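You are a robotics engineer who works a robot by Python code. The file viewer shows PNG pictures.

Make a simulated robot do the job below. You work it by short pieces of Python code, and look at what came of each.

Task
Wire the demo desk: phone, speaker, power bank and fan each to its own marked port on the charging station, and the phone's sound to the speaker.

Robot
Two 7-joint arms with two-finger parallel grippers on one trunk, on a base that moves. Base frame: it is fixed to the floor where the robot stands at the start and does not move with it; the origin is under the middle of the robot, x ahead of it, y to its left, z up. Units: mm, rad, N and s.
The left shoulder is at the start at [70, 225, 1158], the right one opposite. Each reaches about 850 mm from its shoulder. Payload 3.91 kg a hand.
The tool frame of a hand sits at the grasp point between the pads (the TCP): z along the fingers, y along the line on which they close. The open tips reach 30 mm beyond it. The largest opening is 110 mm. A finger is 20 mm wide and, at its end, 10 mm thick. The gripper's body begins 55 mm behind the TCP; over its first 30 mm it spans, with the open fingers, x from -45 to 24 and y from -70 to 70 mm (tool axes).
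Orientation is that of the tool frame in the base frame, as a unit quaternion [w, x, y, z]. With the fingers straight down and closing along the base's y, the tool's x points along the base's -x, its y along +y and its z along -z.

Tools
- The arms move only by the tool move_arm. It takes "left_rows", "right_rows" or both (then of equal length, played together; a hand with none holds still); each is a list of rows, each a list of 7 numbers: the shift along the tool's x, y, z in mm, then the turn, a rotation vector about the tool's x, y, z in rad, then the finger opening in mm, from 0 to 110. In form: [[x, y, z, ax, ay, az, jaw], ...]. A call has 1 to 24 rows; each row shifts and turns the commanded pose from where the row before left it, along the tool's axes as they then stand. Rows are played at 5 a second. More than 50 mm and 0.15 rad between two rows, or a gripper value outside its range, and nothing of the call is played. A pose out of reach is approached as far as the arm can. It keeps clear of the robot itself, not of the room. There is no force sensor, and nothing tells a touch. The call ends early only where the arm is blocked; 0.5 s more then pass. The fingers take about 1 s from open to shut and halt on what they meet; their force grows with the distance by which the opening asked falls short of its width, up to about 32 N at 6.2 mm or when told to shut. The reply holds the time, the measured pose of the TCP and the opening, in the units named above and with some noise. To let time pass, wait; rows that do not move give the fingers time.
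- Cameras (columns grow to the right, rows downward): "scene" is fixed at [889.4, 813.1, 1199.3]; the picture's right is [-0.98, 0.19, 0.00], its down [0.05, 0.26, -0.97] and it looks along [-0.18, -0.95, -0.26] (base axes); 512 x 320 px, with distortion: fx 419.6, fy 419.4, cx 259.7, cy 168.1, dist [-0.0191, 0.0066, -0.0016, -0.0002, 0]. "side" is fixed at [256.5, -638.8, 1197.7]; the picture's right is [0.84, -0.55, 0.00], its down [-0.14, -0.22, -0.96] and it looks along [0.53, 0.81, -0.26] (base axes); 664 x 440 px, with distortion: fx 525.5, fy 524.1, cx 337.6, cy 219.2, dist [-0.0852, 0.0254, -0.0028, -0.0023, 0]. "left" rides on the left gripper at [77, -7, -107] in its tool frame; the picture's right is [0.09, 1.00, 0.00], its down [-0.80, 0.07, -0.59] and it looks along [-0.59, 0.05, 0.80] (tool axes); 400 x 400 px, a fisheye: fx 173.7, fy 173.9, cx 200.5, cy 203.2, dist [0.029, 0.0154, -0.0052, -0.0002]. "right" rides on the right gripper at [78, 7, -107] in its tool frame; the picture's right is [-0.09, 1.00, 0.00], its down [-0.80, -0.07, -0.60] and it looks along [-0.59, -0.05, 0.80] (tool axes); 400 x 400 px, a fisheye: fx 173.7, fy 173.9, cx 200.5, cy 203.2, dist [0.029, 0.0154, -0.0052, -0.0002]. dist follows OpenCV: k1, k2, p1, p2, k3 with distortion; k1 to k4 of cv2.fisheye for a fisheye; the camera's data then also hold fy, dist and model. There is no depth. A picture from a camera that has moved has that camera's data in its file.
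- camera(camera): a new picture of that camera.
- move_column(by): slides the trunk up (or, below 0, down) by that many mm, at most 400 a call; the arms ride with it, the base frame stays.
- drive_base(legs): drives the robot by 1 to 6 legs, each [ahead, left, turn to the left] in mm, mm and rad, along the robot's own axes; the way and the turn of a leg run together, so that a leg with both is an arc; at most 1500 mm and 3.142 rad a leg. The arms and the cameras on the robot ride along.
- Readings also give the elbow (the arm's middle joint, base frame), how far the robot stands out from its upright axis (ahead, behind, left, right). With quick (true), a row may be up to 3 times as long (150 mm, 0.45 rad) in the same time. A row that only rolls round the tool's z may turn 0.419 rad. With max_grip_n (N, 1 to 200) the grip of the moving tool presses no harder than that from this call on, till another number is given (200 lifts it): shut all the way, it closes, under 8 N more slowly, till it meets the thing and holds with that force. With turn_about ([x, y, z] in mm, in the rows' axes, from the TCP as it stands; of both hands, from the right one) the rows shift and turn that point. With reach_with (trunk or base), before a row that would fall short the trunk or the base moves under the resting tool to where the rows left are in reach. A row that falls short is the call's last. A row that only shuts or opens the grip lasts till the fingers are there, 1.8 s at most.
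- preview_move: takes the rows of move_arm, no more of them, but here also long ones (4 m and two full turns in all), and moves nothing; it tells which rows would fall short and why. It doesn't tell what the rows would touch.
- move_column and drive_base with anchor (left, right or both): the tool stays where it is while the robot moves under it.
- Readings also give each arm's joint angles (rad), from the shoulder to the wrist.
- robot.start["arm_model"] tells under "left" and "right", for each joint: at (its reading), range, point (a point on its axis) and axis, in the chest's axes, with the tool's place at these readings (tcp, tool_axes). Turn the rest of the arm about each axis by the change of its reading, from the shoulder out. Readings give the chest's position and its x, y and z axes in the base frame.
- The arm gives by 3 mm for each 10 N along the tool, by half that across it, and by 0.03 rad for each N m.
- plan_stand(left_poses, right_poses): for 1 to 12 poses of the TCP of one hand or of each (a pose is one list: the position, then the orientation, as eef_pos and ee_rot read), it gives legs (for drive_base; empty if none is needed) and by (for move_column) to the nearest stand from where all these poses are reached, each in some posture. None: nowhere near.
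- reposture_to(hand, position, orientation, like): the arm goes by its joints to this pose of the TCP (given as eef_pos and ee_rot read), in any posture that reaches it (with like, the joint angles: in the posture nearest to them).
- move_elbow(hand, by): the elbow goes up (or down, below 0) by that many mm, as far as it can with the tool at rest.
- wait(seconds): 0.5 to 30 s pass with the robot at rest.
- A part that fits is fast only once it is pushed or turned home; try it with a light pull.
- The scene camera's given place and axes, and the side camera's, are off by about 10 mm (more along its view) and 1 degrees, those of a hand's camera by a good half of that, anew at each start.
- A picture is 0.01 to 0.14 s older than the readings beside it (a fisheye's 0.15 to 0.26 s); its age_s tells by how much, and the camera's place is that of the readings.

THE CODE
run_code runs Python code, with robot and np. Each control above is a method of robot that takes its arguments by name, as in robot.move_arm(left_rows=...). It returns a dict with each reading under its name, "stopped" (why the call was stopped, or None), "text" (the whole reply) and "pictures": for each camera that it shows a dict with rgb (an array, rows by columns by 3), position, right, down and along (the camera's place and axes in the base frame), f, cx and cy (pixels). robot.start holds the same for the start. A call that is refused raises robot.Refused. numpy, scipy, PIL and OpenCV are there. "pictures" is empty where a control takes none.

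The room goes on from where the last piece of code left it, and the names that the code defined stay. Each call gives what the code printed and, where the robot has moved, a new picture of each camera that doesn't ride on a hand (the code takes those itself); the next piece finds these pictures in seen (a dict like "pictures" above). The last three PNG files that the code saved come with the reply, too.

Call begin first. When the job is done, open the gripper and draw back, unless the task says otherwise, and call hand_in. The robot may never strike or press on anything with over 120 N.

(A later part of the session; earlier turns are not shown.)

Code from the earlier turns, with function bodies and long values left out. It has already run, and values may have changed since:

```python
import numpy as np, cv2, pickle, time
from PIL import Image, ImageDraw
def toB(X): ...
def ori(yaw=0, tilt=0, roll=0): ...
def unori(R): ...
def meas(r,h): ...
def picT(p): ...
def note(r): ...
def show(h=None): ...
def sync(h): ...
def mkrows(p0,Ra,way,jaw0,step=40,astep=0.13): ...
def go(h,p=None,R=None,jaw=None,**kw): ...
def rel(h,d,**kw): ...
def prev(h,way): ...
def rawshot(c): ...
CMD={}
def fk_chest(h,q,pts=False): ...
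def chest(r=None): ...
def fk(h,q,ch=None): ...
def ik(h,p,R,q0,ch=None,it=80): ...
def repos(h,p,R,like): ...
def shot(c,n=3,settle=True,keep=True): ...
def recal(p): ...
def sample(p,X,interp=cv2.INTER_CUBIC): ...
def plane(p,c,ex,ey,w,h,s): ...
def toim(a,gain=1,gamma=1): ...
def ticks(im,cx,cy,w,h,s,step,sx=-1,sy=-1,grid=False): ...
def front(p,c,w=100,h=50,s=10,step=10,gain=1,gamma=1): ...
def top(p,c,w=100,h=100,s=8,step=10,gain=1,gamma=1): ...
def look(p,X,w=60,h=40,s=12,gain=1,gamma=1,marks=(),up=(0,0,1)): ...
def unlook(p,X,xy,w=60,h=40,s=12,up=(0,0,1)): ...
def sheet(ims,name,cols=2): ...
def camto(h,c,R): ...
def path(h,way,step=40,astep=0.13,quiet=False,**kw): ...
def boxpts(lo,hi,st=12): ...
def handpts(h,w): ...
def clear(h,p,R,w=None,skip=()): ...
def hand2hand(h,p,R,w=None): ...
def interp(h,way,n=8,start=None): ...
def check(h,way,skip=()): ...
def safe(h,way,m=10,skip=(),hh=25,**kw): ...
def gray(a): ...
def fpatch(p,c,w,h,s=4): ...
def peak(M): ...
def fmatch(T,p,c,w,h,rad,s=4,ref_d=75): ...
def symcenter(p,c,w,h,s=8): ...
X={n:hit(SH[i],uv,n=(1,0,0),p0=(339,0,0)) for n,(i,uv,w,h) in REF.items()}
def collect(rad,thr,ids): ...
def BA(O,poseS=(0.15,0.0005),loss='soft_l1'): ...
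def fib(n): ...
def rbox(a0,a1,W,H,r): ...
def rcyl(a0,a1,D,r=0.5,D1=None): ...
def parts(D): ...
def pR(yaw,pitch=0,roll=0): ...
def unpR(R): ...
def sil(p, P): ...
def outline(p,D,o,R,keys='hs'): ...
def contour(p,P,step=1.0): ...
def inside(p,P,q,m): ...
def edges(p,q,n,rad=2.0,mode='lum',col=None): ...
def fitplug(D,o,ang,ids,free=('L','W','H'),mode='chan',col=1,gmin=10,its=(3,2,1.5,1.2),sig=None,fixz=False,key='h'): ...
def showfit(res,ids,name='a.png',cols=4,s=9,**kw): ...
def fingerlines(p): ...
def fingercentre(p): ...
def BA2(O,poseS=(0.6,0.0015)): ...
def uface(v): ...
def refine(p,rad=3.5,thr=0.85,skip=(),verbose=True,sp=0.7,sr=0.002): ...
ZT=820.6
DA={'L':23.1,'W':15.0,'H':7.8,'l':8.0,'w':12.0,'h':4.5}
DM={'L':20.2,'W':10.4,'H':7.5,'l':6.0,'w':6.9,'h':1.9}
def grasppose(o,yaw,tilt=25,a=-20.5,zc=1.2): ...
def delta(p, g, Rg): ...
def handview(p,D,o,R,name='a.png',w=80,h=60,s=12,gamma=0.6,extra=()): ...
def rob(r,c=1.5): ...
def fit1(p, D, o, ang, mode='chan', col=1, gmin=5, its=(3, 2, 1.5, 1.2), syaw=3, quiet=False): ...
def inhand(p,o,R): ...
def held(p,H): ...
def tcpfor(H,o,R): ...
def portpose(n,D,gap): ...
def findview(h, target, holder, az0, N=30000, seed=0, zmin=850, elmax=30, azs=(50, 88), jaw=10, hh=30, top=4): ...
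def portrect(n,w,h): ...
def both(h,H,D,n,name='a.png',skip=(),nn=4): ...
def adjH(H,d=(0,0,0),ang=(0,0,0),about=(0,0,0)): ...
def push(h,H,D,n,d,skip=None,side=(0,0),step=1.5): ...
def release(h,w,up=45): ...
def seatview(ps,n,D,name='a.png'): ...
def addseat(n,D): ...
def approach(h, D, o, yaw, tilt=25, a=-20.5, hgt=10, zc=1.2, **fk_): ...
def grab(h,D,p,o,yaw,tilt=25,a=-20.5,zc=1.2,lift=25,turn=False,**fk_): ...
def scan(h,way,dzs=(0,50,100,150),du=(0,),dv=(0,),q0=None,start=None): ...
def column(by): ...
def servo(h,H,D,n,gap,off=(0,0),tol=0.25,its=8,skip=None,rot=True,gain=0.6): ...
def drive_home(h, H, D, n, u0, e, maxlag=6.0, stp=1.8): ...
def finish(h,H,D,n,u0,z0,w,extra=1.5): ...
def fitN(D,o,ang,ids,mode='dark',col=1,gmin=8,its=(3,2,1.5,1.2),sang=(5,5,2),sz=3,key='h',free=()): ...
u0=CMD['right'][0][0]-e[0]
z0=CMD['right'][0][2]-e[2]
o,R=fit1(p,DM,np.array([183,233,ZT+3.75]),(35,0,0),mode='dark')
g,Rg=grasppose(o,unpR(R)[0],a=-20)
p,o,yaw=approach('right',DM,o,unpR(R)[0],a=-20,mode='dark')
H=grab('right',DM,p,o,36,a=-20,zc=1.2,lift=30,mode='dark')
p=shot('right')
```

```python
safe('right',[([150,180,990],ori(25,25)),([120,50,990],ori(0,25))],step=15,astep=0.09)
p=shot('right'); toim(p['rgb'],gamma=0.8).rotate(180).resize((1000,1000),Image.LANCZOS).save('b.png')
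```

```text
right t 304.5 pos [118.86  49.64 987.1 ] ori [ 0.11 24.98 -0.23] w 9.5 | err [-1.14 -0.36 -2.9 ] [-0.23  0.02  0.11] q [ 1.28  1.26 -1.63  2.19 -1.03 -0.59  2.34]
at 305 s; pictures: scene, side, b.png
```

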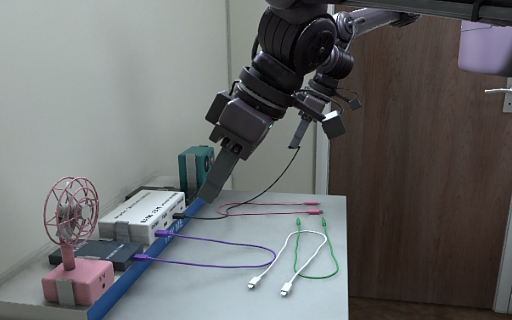

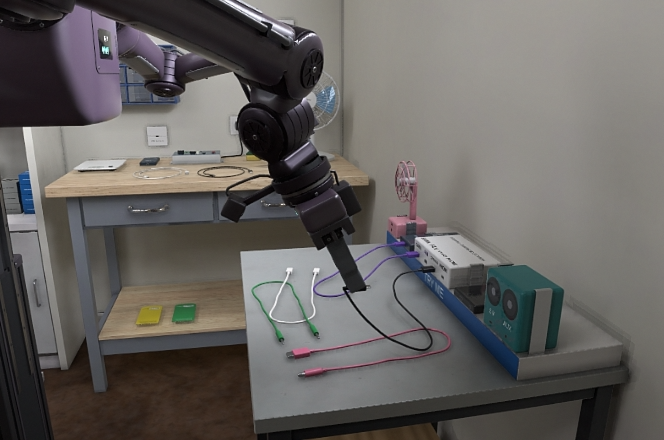

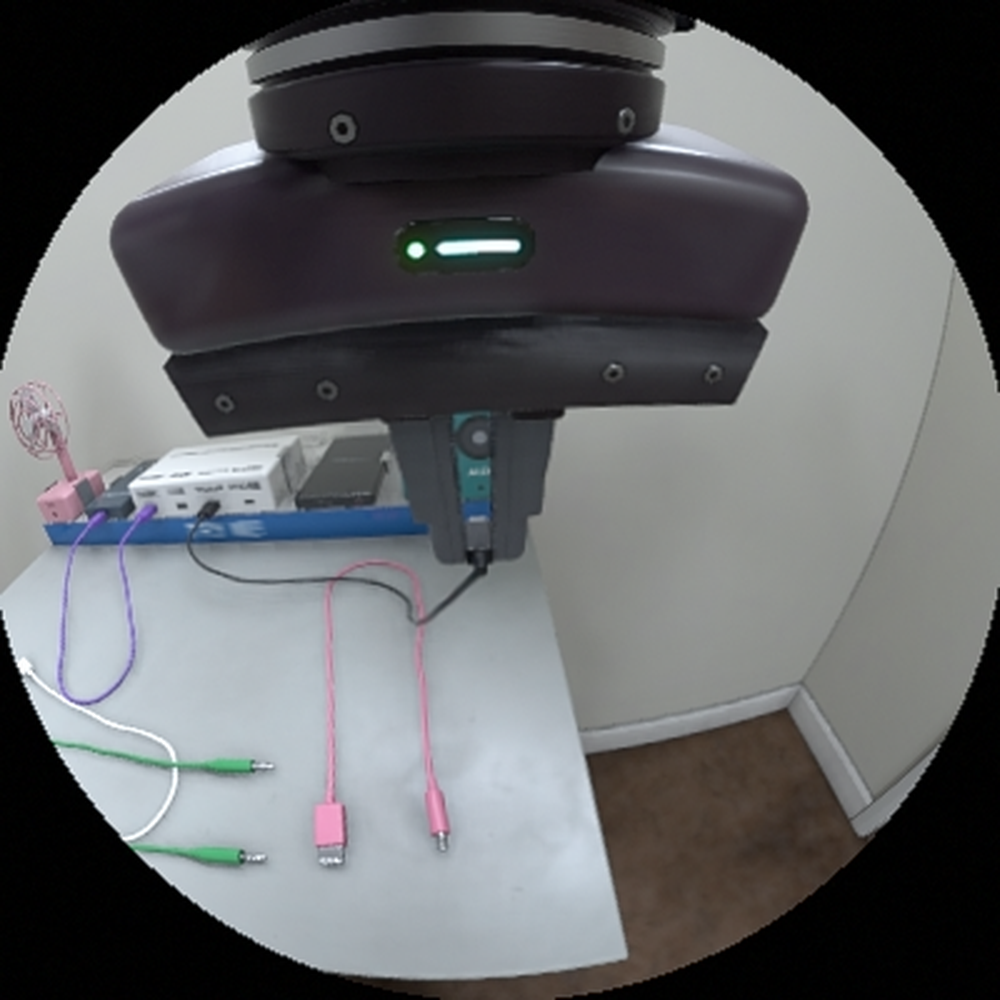

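```python
tp,tR=tcpfor(H,*portpose('micro',DM,12)); print(tp)
safe('right',[([105,10,985],None),([280,20,975],None),([290,60,915],tR),(tp,tR)],step=15,m=8)
hold=[tcpfor(H,*portpose('micro',DM,gp)) for gp in (12,-6)]
V=findview('left',X['micro']-[8,0,0],hold,-1,top=6,zmin=872,N=40000)
p=shot('right'); toim(p['rgb'],gamma=0.8).rotate(180).resize((1000,1000),Image.LANCZOS).save('b.png')
```

```text
[301.26  87.66 898.73]
right t 310.0 pos [300.38  86.75 897.2 ] ori [-0.36 25.34 -0.06] w 9.5 | err [-0.88 -0.91 -1.53] [-0.06 -0.21 -0.03] q [ 1.23  0.69 -1.67  1.34 -0.81 -0.43  2.08]
D 203 az -79 el 21 tcp [403.16 191.53 969.4 ] ori [-47.09  68.69 -35.61] px [163.4   41.26] margin 0.17 elbow [  11.95  462.17 1189.7 ]
D 204 az -53 el 11 tcp [337.77 215.29 956.79] ori [-31.2   80.14 -36.95] px [167.5   48.38] margin 0.55 elbow [ -67.9   558.9  1086.88]
D 208 az -53 el 10 tcp [333.24 217.18 958.66] ori [-30.85  80.95 -31.57] px [156.74  50.72] margin 0.57 elbow [ -68.8   563.5  1086.76]
D 211 az -56 el 14 tcp [342.77 216.72 967.02] ori [-30.21  76.68 -29.68] px [152.72  48.15] margin 0.58 elbow [ -57.69  568.97 1096.12]
D 213 az -59 el 23 tcp [364.59 220.33 957.57] ori [-17.64  57.47 -39.13] px [155.94  49.94] margin 0.54 elbow [ -35.54  558.53 1114.45]
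D 213 az -60 el 19 tcp [357.83 209.08 948.16] ori [-26.1   59.19 -42.37] px [169.27  69.35] margin 0.52 elbow [ -33.23  550.96 1115.96]
at 310 s; pictures: scene, side, b.png
```

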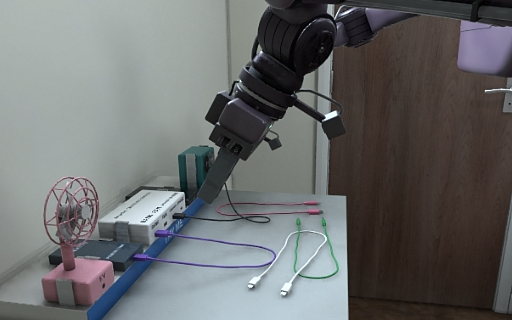

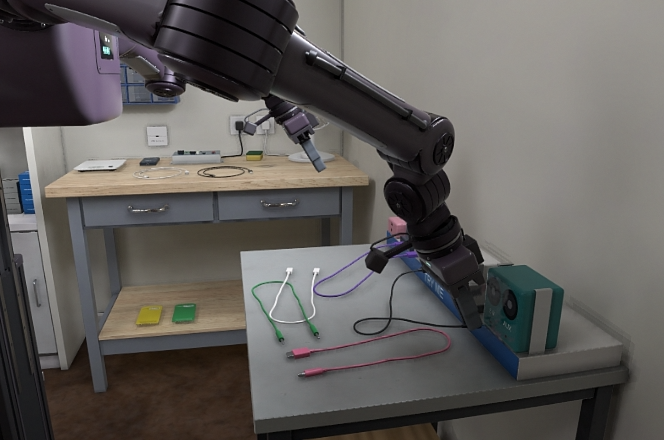

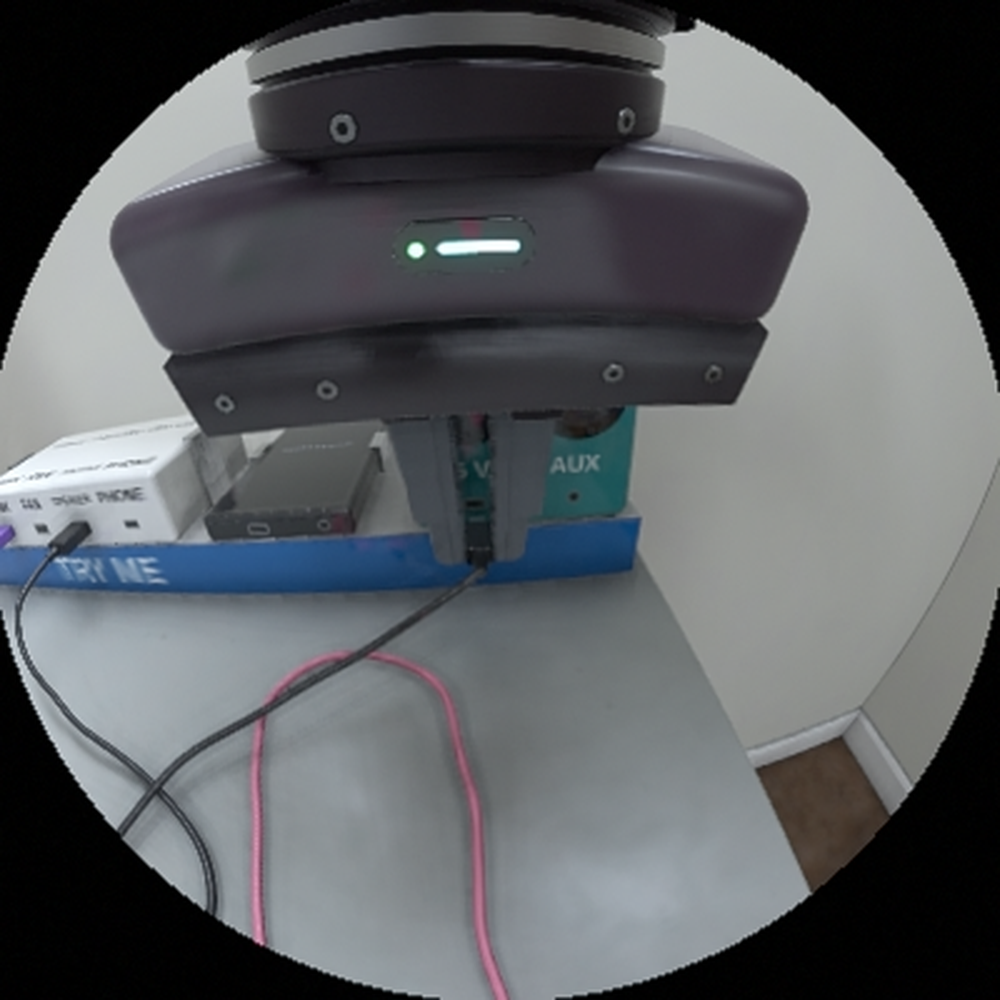

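```python
Rv=ori(-40,72,-33); tv=np.array([378,203,966.]); way=[([220,420,1020],ori(-20,55,-15),10),([300,280,1010],Rv),(tv,Rv)]; print(check('left',way))
safe('left',way,m=15)
p,v=both('right',H,DM,'micro')
```

```text
((22.8, 'body', 'station'), 35.7)
left t 313.6 pos [378.53 200.83 966.  ] ori [-39.86  71.83 -32.87] w 9.8 | err [ 0.53 -2.17 -0.  ] [0.19 0.03 0.05] q [ 0.77  0.06 -0.92  0.81 -0.26  0.12  1.15]
refine 148 d [0.56 0.84 0.35] [-0.03 -0.01 -0.04] {'aux': 0.03, 'taux': 0.05, 'phC': 0.03, 'phJ': 0.1, 'sPH': 0.09, 'sFAN': 0.1, 'tFAN': 0.12}
refine 149 d [-0.46 -1.4  -0.16] [-0.09  0.01  0.01] {'phC': 0.02, 'sPH': 0.08, 'tPH': 0.06}
tip-port [-11.13  -2.21  -2.54] ang [-0.37  0.04  0.13]
at 314 s; pictures: scene, side, a.png
```

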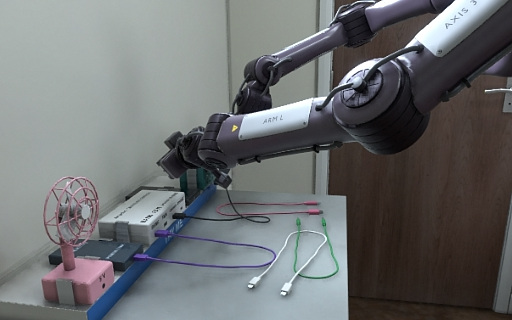

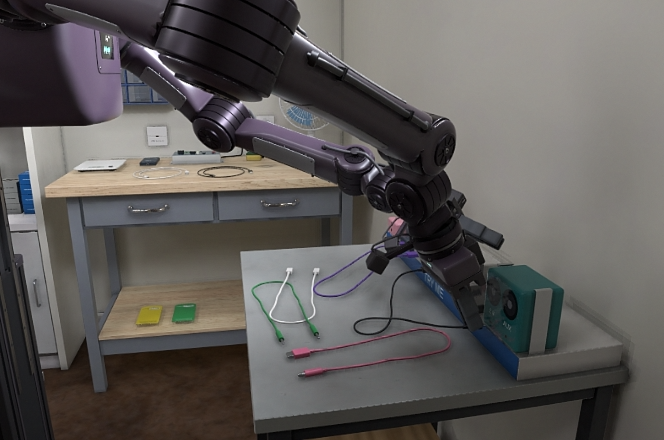

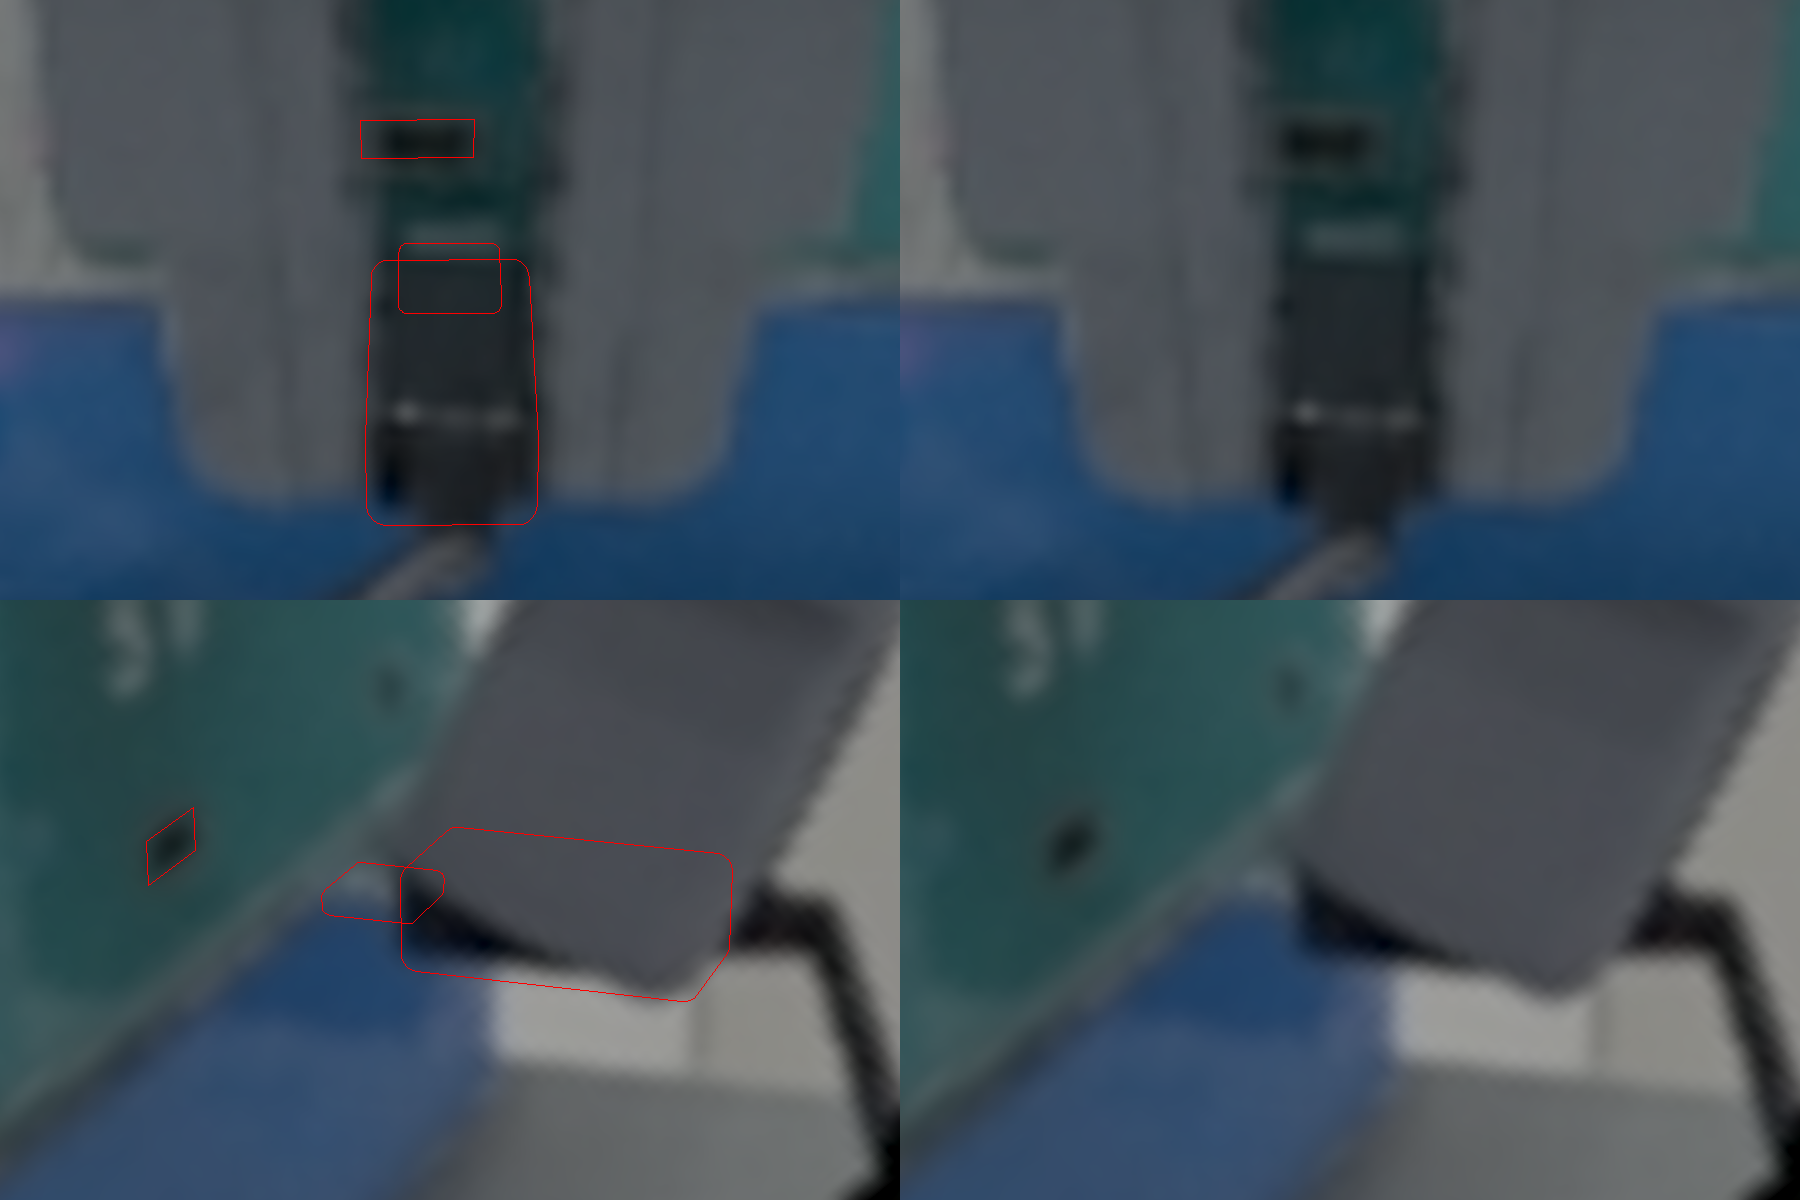

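```python
H=adjH(H,(0.35,0,1.35))
e=servo('right',H,DM,'micro',4.5,tol=0.5,its=2)
p,v=both('right',H,DM,'micro',skip=('micro',),nn=6)
```

```text
tip-port [-10.96  -1.79  -1.05] ang [-0.31  0.04  0.14] lm 7 cmd [301.26  87.66 898.73]
 tip-port [-5.78  0.42 -0.22] ang [-0.36  0.08  0.09] lm 8 cmd [307.23  88.92 899.36]
 tip-port [-4.71  0.83 -0.66] ang [-0.34  0.19  0.11] lm 7 cmd [307.99  88.67 899.49]
refine 153 d [-0.41 -0.32  0.27] [-0.07 -0.01 -0.03] {'aux': 0.01, 'taux': 0.07, 'phC': 0.05, 'phJ': 0.07, 'sPH': 0.1, 'sFAN': 0.09, 'tFAN': 0.08}
refine 154 d [-0.47 -1.06  0.19] [-0.09  0.02  0.01] {'phC': 0.02, 'sPH': 0.08, 'tPH': 0.07}
tip-port [-4.77  0.72 -0.61] ang [-0.35  0.18  0.1 ]
at 318 s; pictures: scene, side, a.png
```

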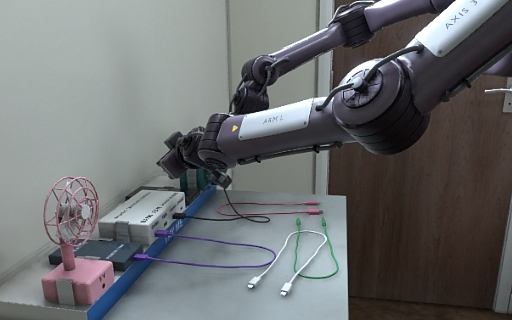

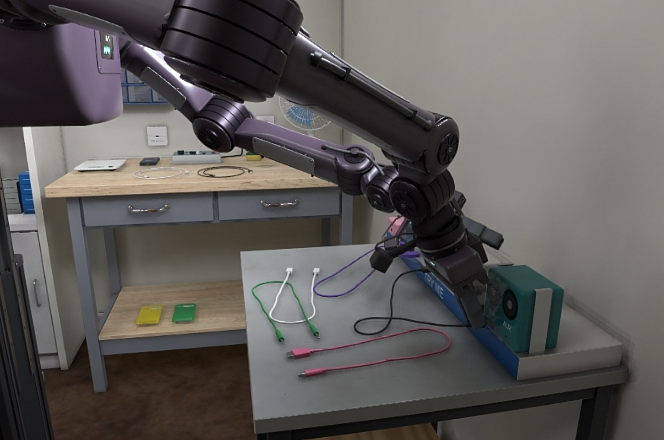

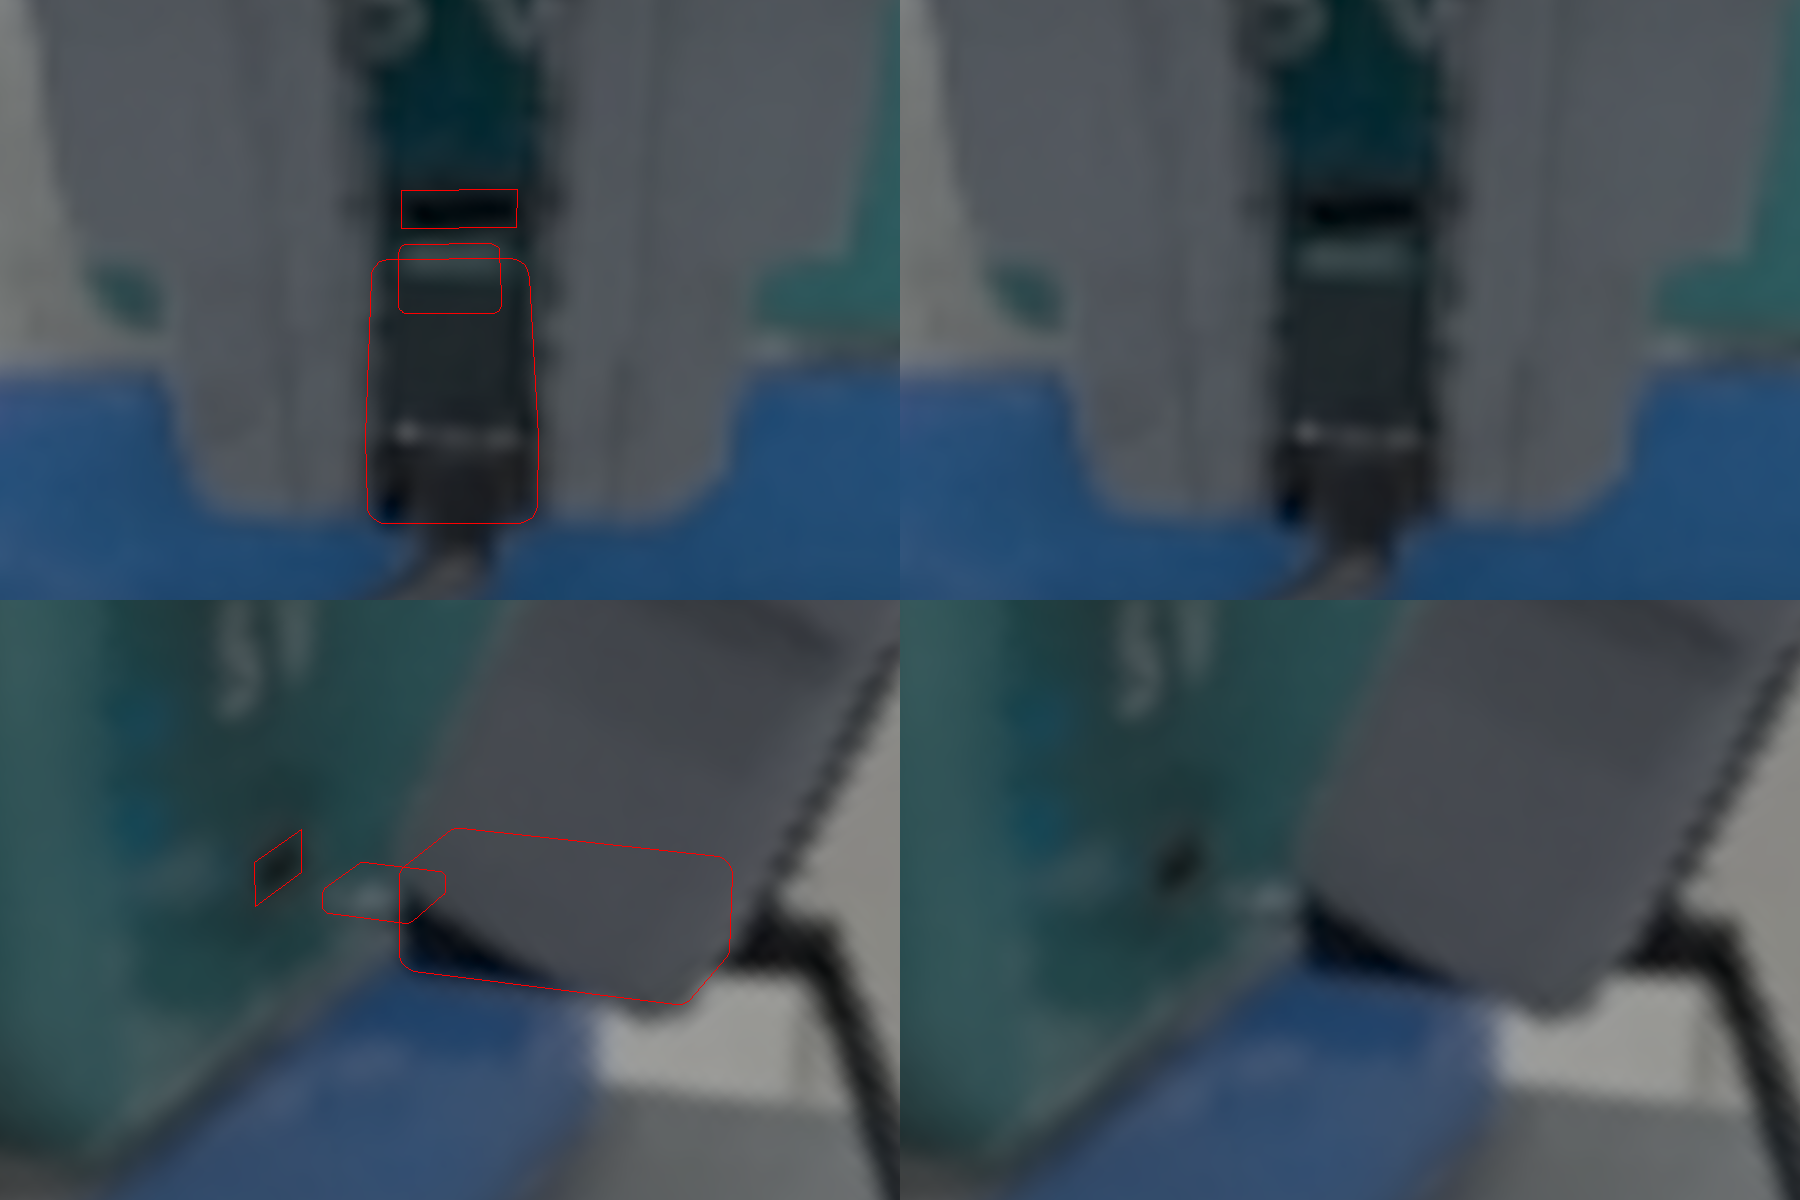

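```python
H=adjH(H,(-0.2,0,-0.1))
e=servo('right',H,DM,'micro',1.5,tol=0.22,its=10)
u0=CMD['right'][0][0]-e[0]; z0=CMD['right'][0][2]-e[2]
if np.abs(e[1:]).max()<0.35:
    e=push('right',H,DM,'micro',2.0); e=push('right',H,DM,'micro',1.8,side=(0,-0.3))
p,v=both('right',H,DM,'micro',skip=('micro',)); print(u0,z0)
```

```text
tip-port [-4.96  0.62 -0.72] ang [-0.35  0.18  0.11] lm 7 cmd [307.99  88.67 899.49]
 tip-port [-2.65  0.06  0.1 ] ang [-0.36  0.14  0.1 ] lm 7 cmd [310.94  88.28 899.92]
 tip-port [-1.74 -0.05  0.26] ang [-0.34  0.17  0.1 ] lm 6 cmd [311.63  88.24 899.86]
 tip-port [-1.69 -0.07  0.17] ang [-0.37  0.31  0.1 ] lm 6 cmd [311.78  88.27 899.71]
 push 2.0 tip-port [-0.65 -0.47  0.35] ang [-0.43  0.05  0.02] lm 7 cmd [313.78  88.25 899.71] read-cmd [-0.94 -0.57 -1.71] w 9.5
 push 1.8 tip-port [ 0.04 -0.47  0.26] ang [-0.24 -0.12  0.12] lm 7 cmd [315.58  88.24 899.41] read-cmd [-2.67 -1.29 -1.81] w 9.5
refine 161 d [0.67 0.01 2.06] [-0.03 -0.03 -0.05] {'aux': 0.09, 'taux': 0.13, 'phC': 0.14, 'phJ': 0.03, 'sPH': 0.03, 'tSPK': 0.09, 'sFAN': 0.04}
refine 162 d [-0.52 -1.04  0.19] [-0.08  0.02  0.01] {'phC': 0.02, 'sPH': 0.07, 'tPH': 0.07}
tip-port [ 0.05 -0.47  0.26] ang [-0.24 -0.13  0.12]
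313.468889148139 899.5399149188239
at 325 s; pictures: scene, side, a.png
```

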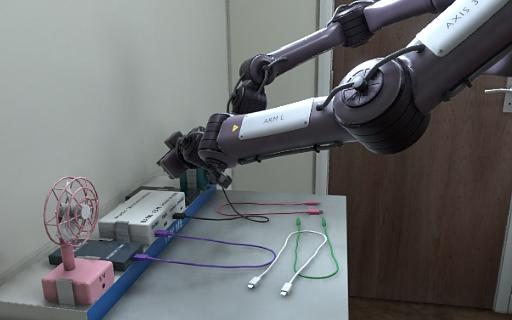

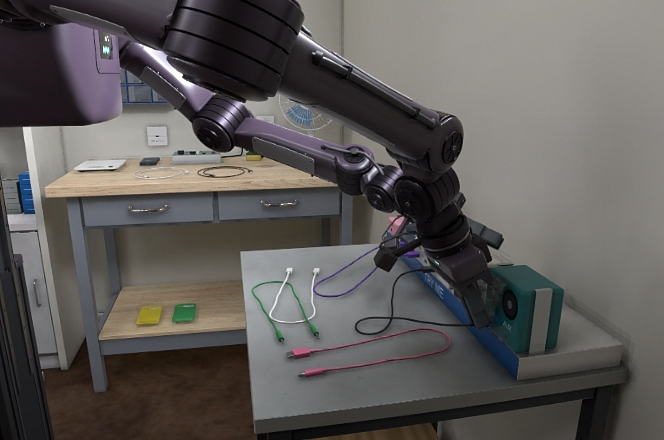

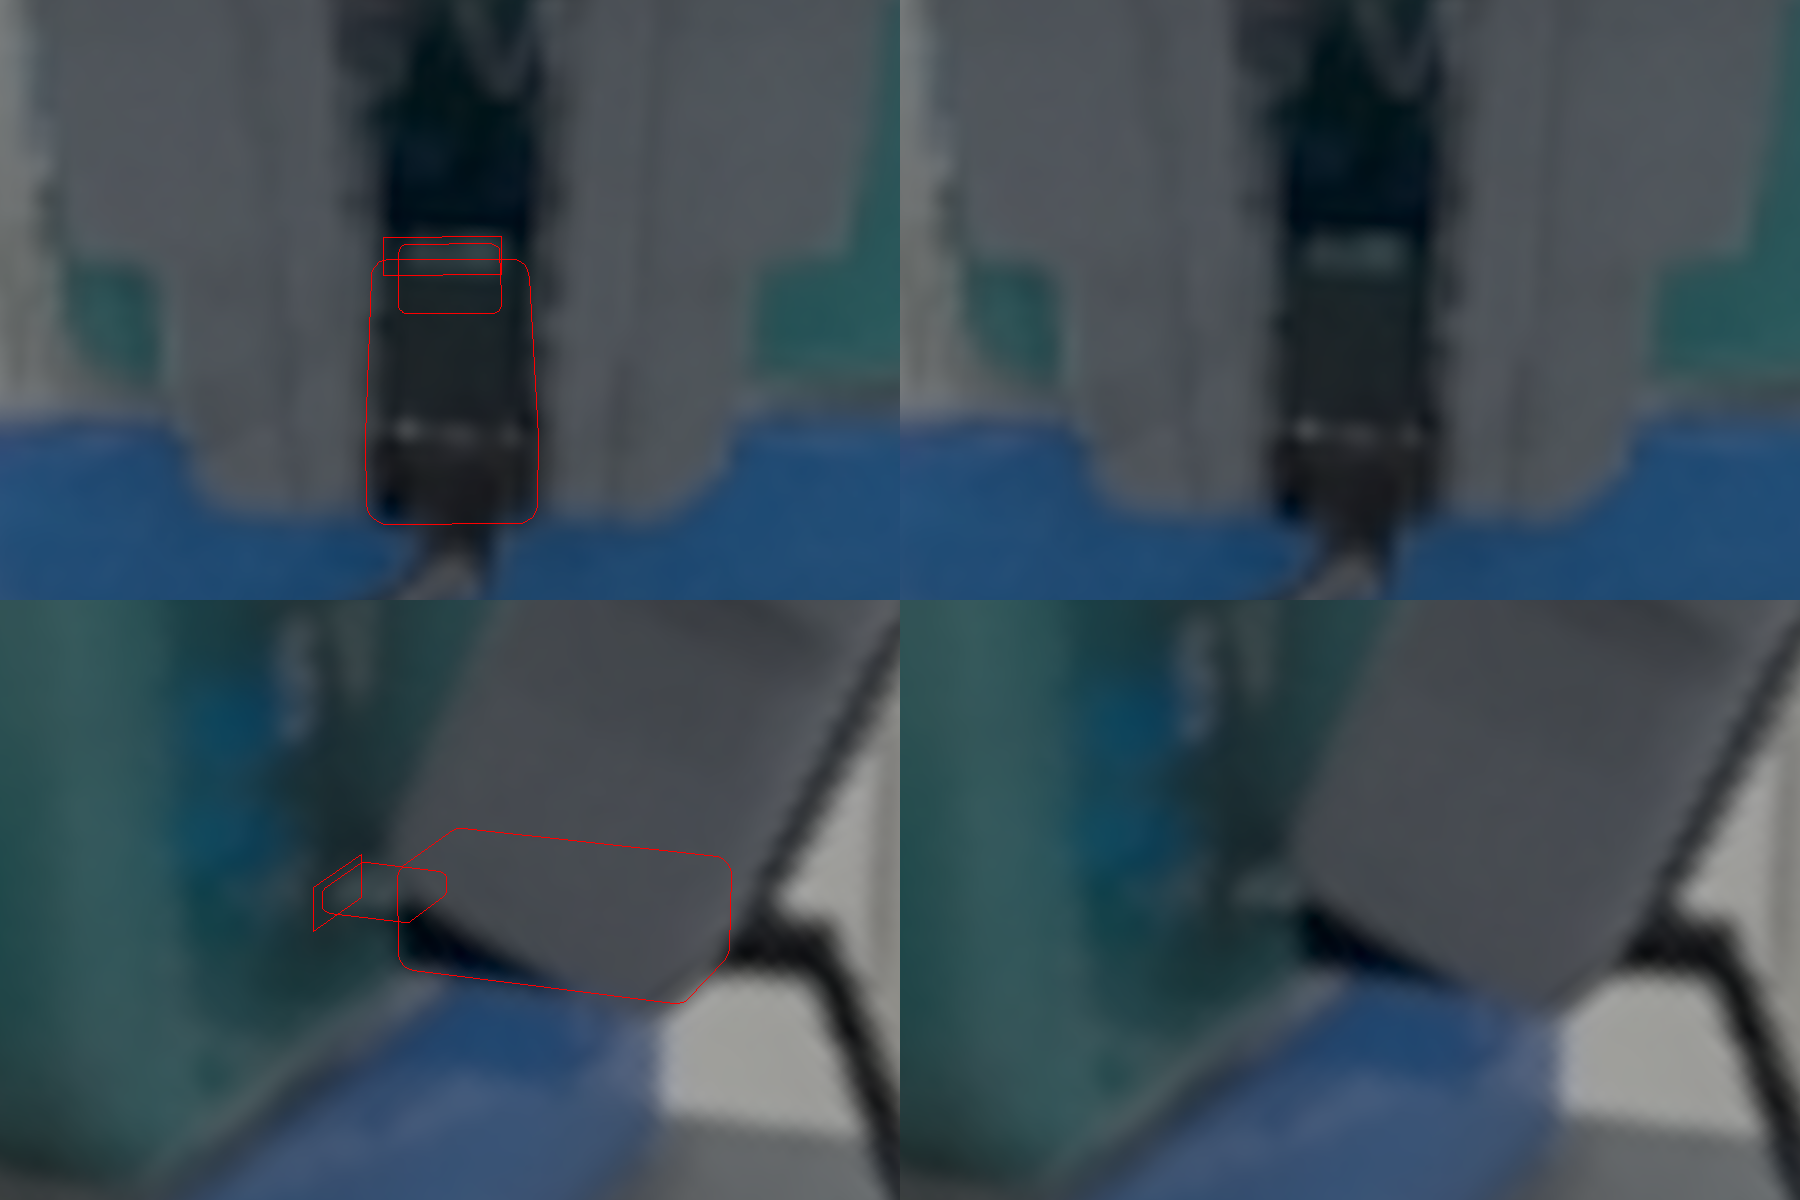

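```python
e=push('right',H,DM,'micro',0.3,side=(0.6,-0.4))
e=push('right',H,DM,'micro',1.0,side=(0.1,-0.2))
p,v=both('right',H,DM,'micro',skip=('micro',))
```

```text
push 0.3 tip-port [ 0.02 -0.45  0.29] ang [-0.38 -0.04  0.01] lm 7 cmd [315.88  88.84 899.01] read-cmd [-3.05 -1.7  -1.51] w 9.5
 push 1.0 tip-port [ 0.39 -0.3   0.23] ang [-0.34 -0.09  0.01] lm 7 cmd [316.88  88.94 898.81] read-cmd [-3.66 -1.42  0.19] w 9.5
refine 165 d [ 0.42  0.69 -0.39] [-0.08  0.02 -0.15] {'aux': 0.04, 'taux': 0.03, 'phC': 0.15, 'phJ': 0.06, 'sPH': 0.05, 'tSPK': 0.08, 'sFAN': 0.06}
refine 166 d [ 0.37 -1.18 -0.29] [-0.06 -0.03 -0.02] {'phC': 0.02, 'sPH': 0.12, 'tPH': 0.07}
tip-port [ 0.49 -0.21  0.25] ang [-0.35 -0.11 -0.01]
at 327 s; pictures: scene, side, a.png
```

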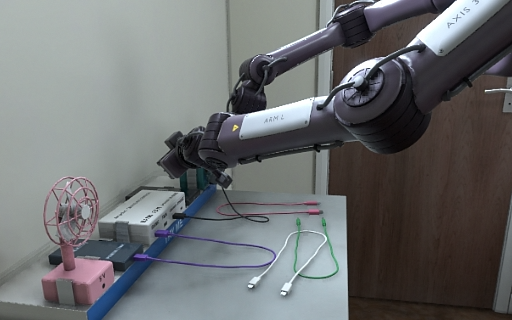

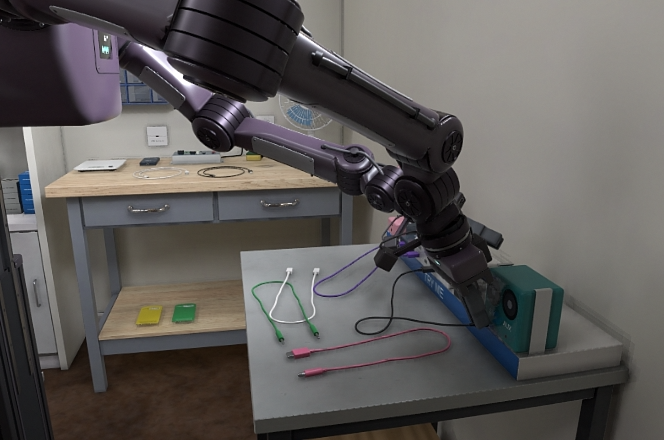

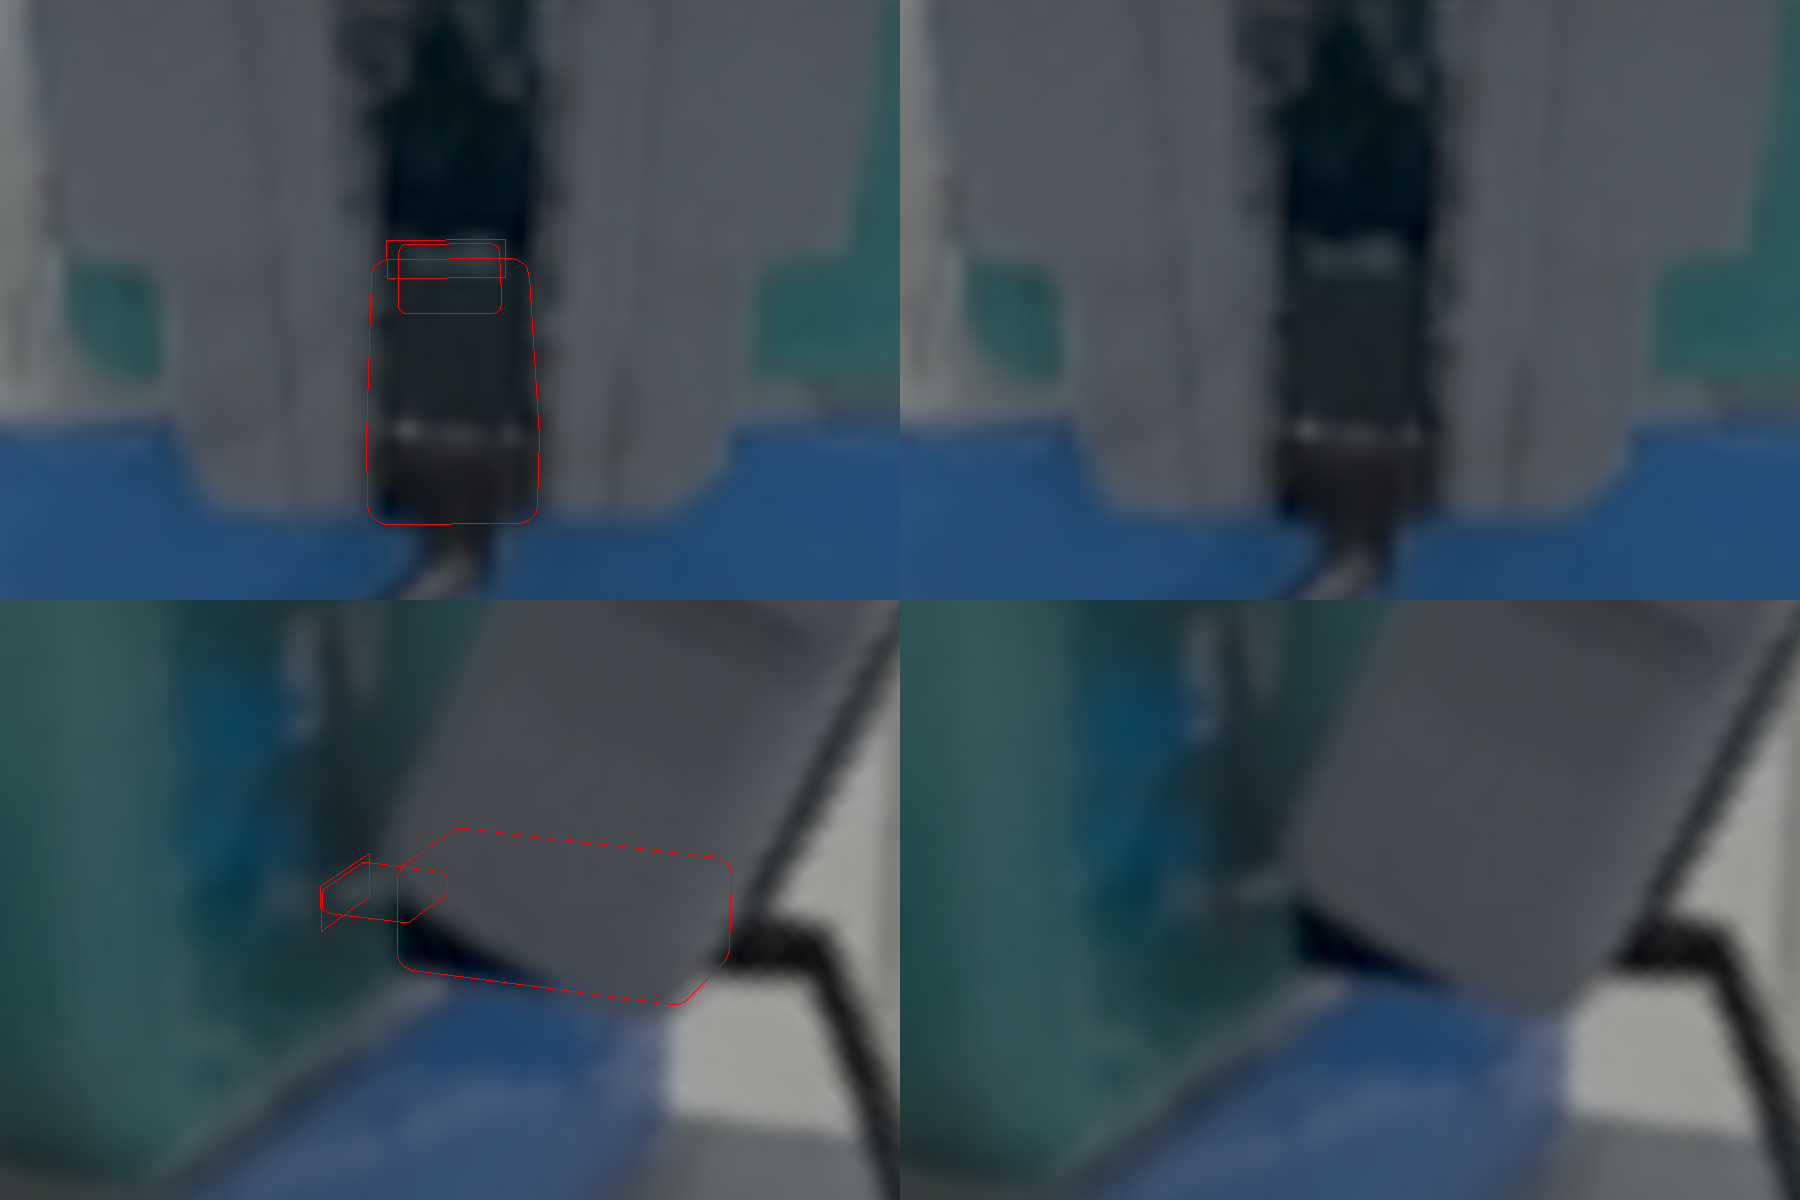

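```python
e=push('right',H,DM,'micro',1.3,side=(0.2,-0.3))
if e[0]>0.85: e=push('right',H,DM,'micro',1.5,side=(0,-0.3))
p,v=both('right',H,DM,'micro',skip=('micro',))
```

```text
push 1.3 tip-port [1.6  0.3  0.21] ang [-0.39 -0.1  -0.05] lm 7 cmd [318.18  89.13 898.51] read-cmd [-4.11 -1.05 -1.11] w 9.5
 push 1.5 tip-port [ 2.32  0.43 -0.08] ang [-0.27 -0.25 -0.  ] lm 7 cmd [319.68  89.12 898.21] read-cmd [-4.35 -0.43 -1.31] w 9.5
refine 169 d [-0.36  0.52  0.28] [-0.03 -0.01 -0.05] {'aux': 0.02, 'taux': 0.08, 'phC': 0.15, 'phJ': 0.06, 'sPH': 0.06, 'tSPK': 0.12, 'sFAN': 0.02}
refine 170 d [ 0.46 -1.14 -0.26] [-0.05 -0.03 -0.02] {'phC': 0.02, 'sPH': 0.12, 'tPH': 0.07}
tip-port [ 2.33  0.42 -0.1 ] ang [-0.27 -0.26 -0.01]
at 329 s; pictures: scene, side, a.png
```

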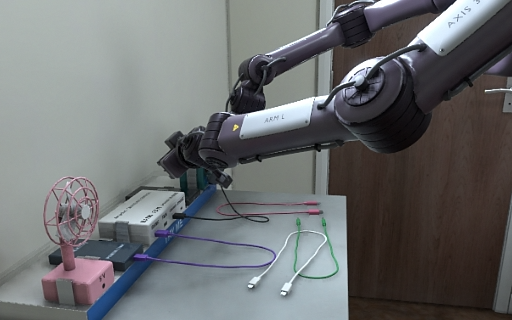

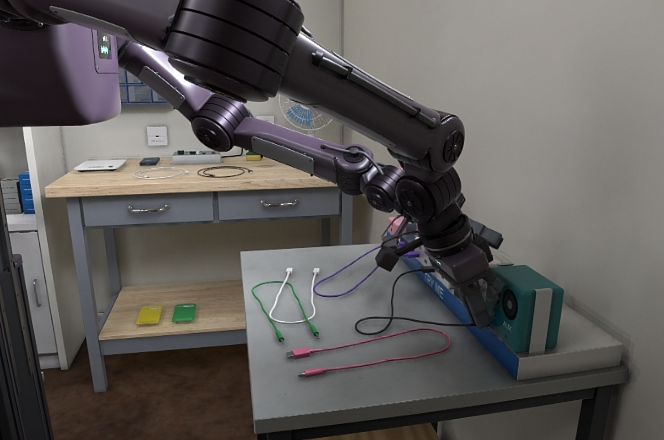

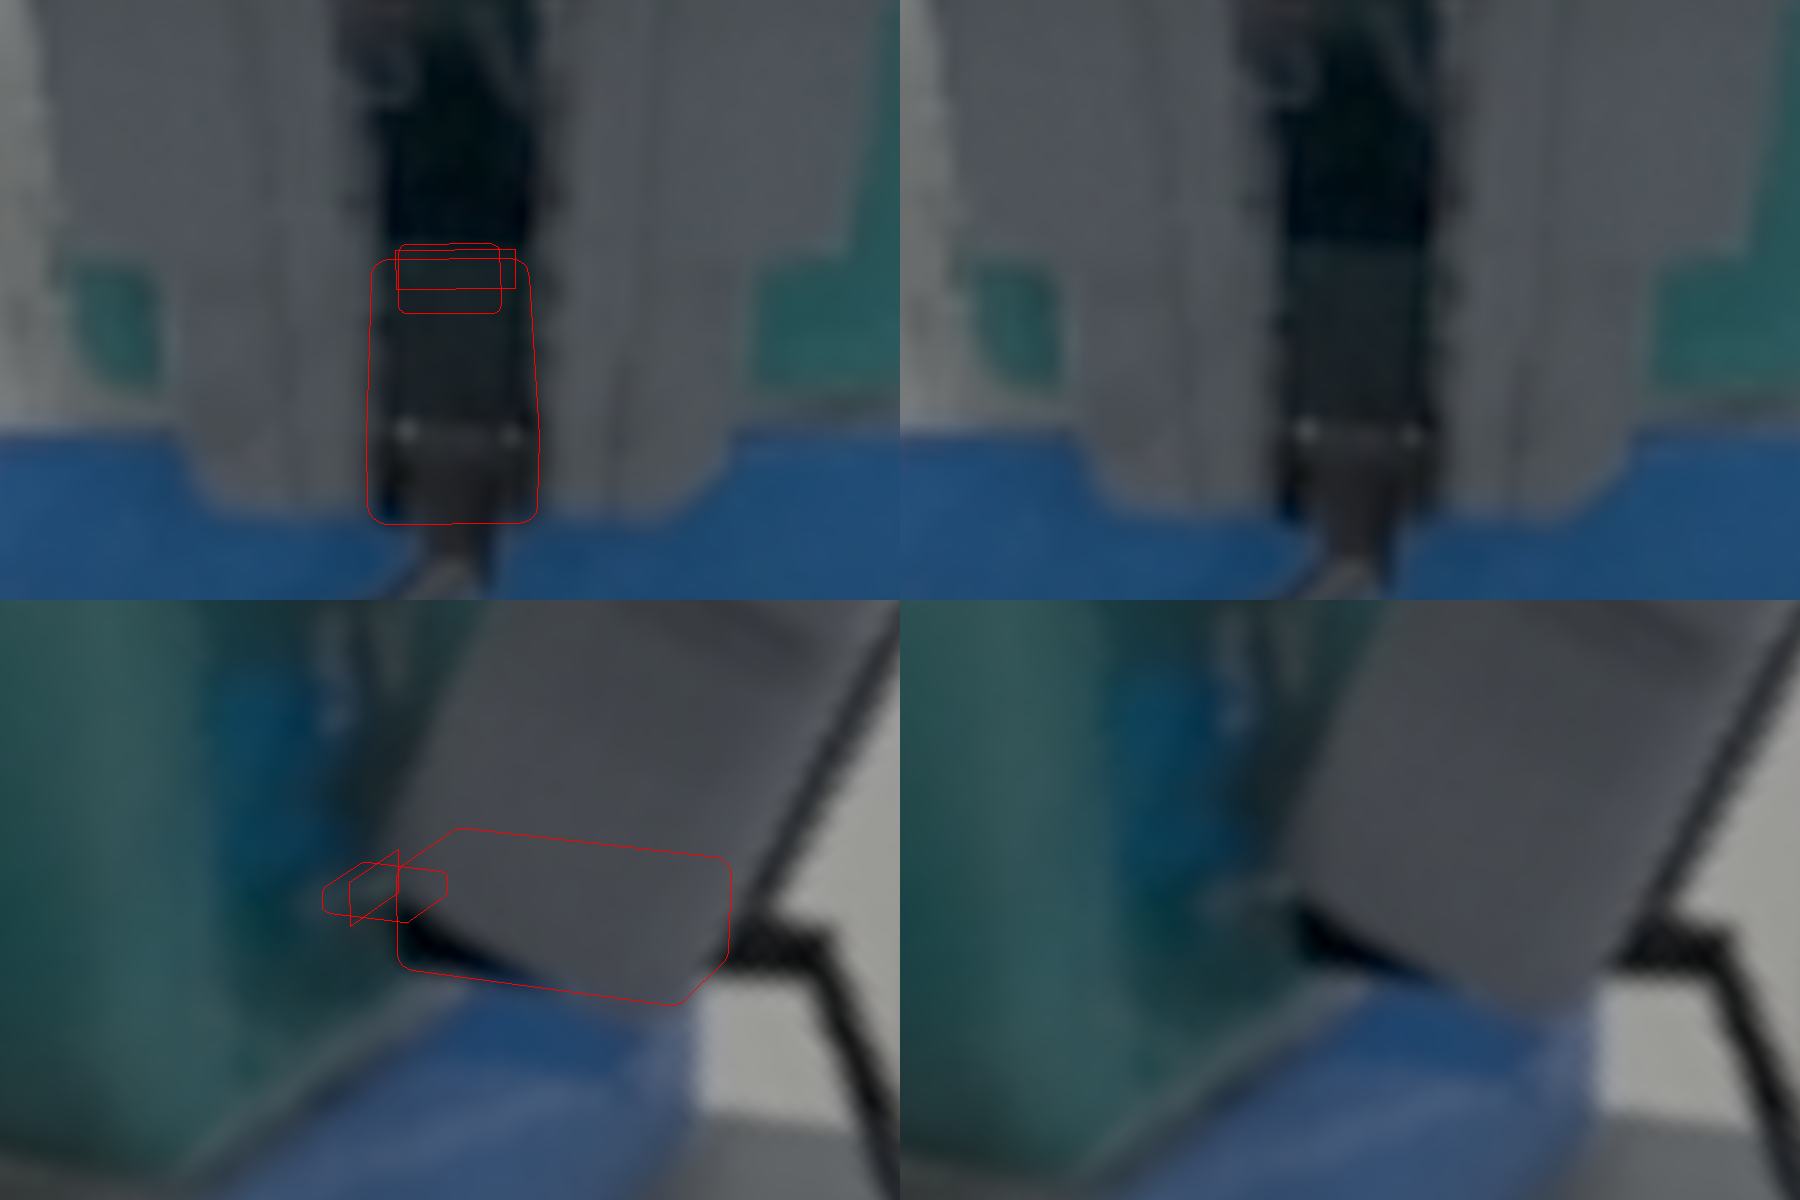

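```python
for k in range(4):
    e=push('right',H,DM,'micro',1.4,side=(0,-0.15)); lag=CMD['right'][0][0]-u0-e[0]; print(lag)
    if e[0]>5 or lag>6.5: break
p,v=both('right',H,DM,'micro',skip=('micro',))
```

```text
push 1.4 tip-port [2.6  0.51 0.03] ang [-0.38 -0.47 -0.13] lm 6 cmd [321.08  89.11 898.06] read-cmd [-5.62 -0.47  0.54] w 9.5
5.008803751345916
right t 330.6 pos [315.56  88.68 898.6 ] ori [-0.21 24.61 -0.11] w 9.5 | err [-6.92 -0.43  0.69] [-0.11  0.52  0.12] q [ 1.23  0.64 -1.66  1.24 -0.83 -0.39  2.06]
 push 1.4 tip-port [ 2.83  0.51 -0.03] ang [-0.26 -0.54 -0.06] lm 6 cmd [322.48  89.1  897.91] read-cmd [-6.79 -0.48  0.69] w 9.5
6.184986982258942
 push 1.4 tip-port [ 5.95  0.54 -0.15] ang [-0.27 -0.53 -0.02] lm 5 cmd [323.88  89.1  897.76] read-cmd [-4.55 -0.41  0.04] w 9.5
4.464734168589976
refine 174 d [-0.66 -0.47  0.27] [-0.04  0.    0.01] {'aux': 0.05, 'taux': 0.1, 'phC': 0.17, 'phJ': 0.05, 'sPH': 0.07}
refine 175 d [ 0.43 -1.17 -0.25] [-0.06 -0.03 -0.02] {'phC': 0.02, 'sPH': 0.12, 'tPH': 0.07}
tip-port [ 5.95  0.55 -0.16] ang [-0.27 -0.52 -0.02]
at 333 s; pictures: scene, side, a.png
```

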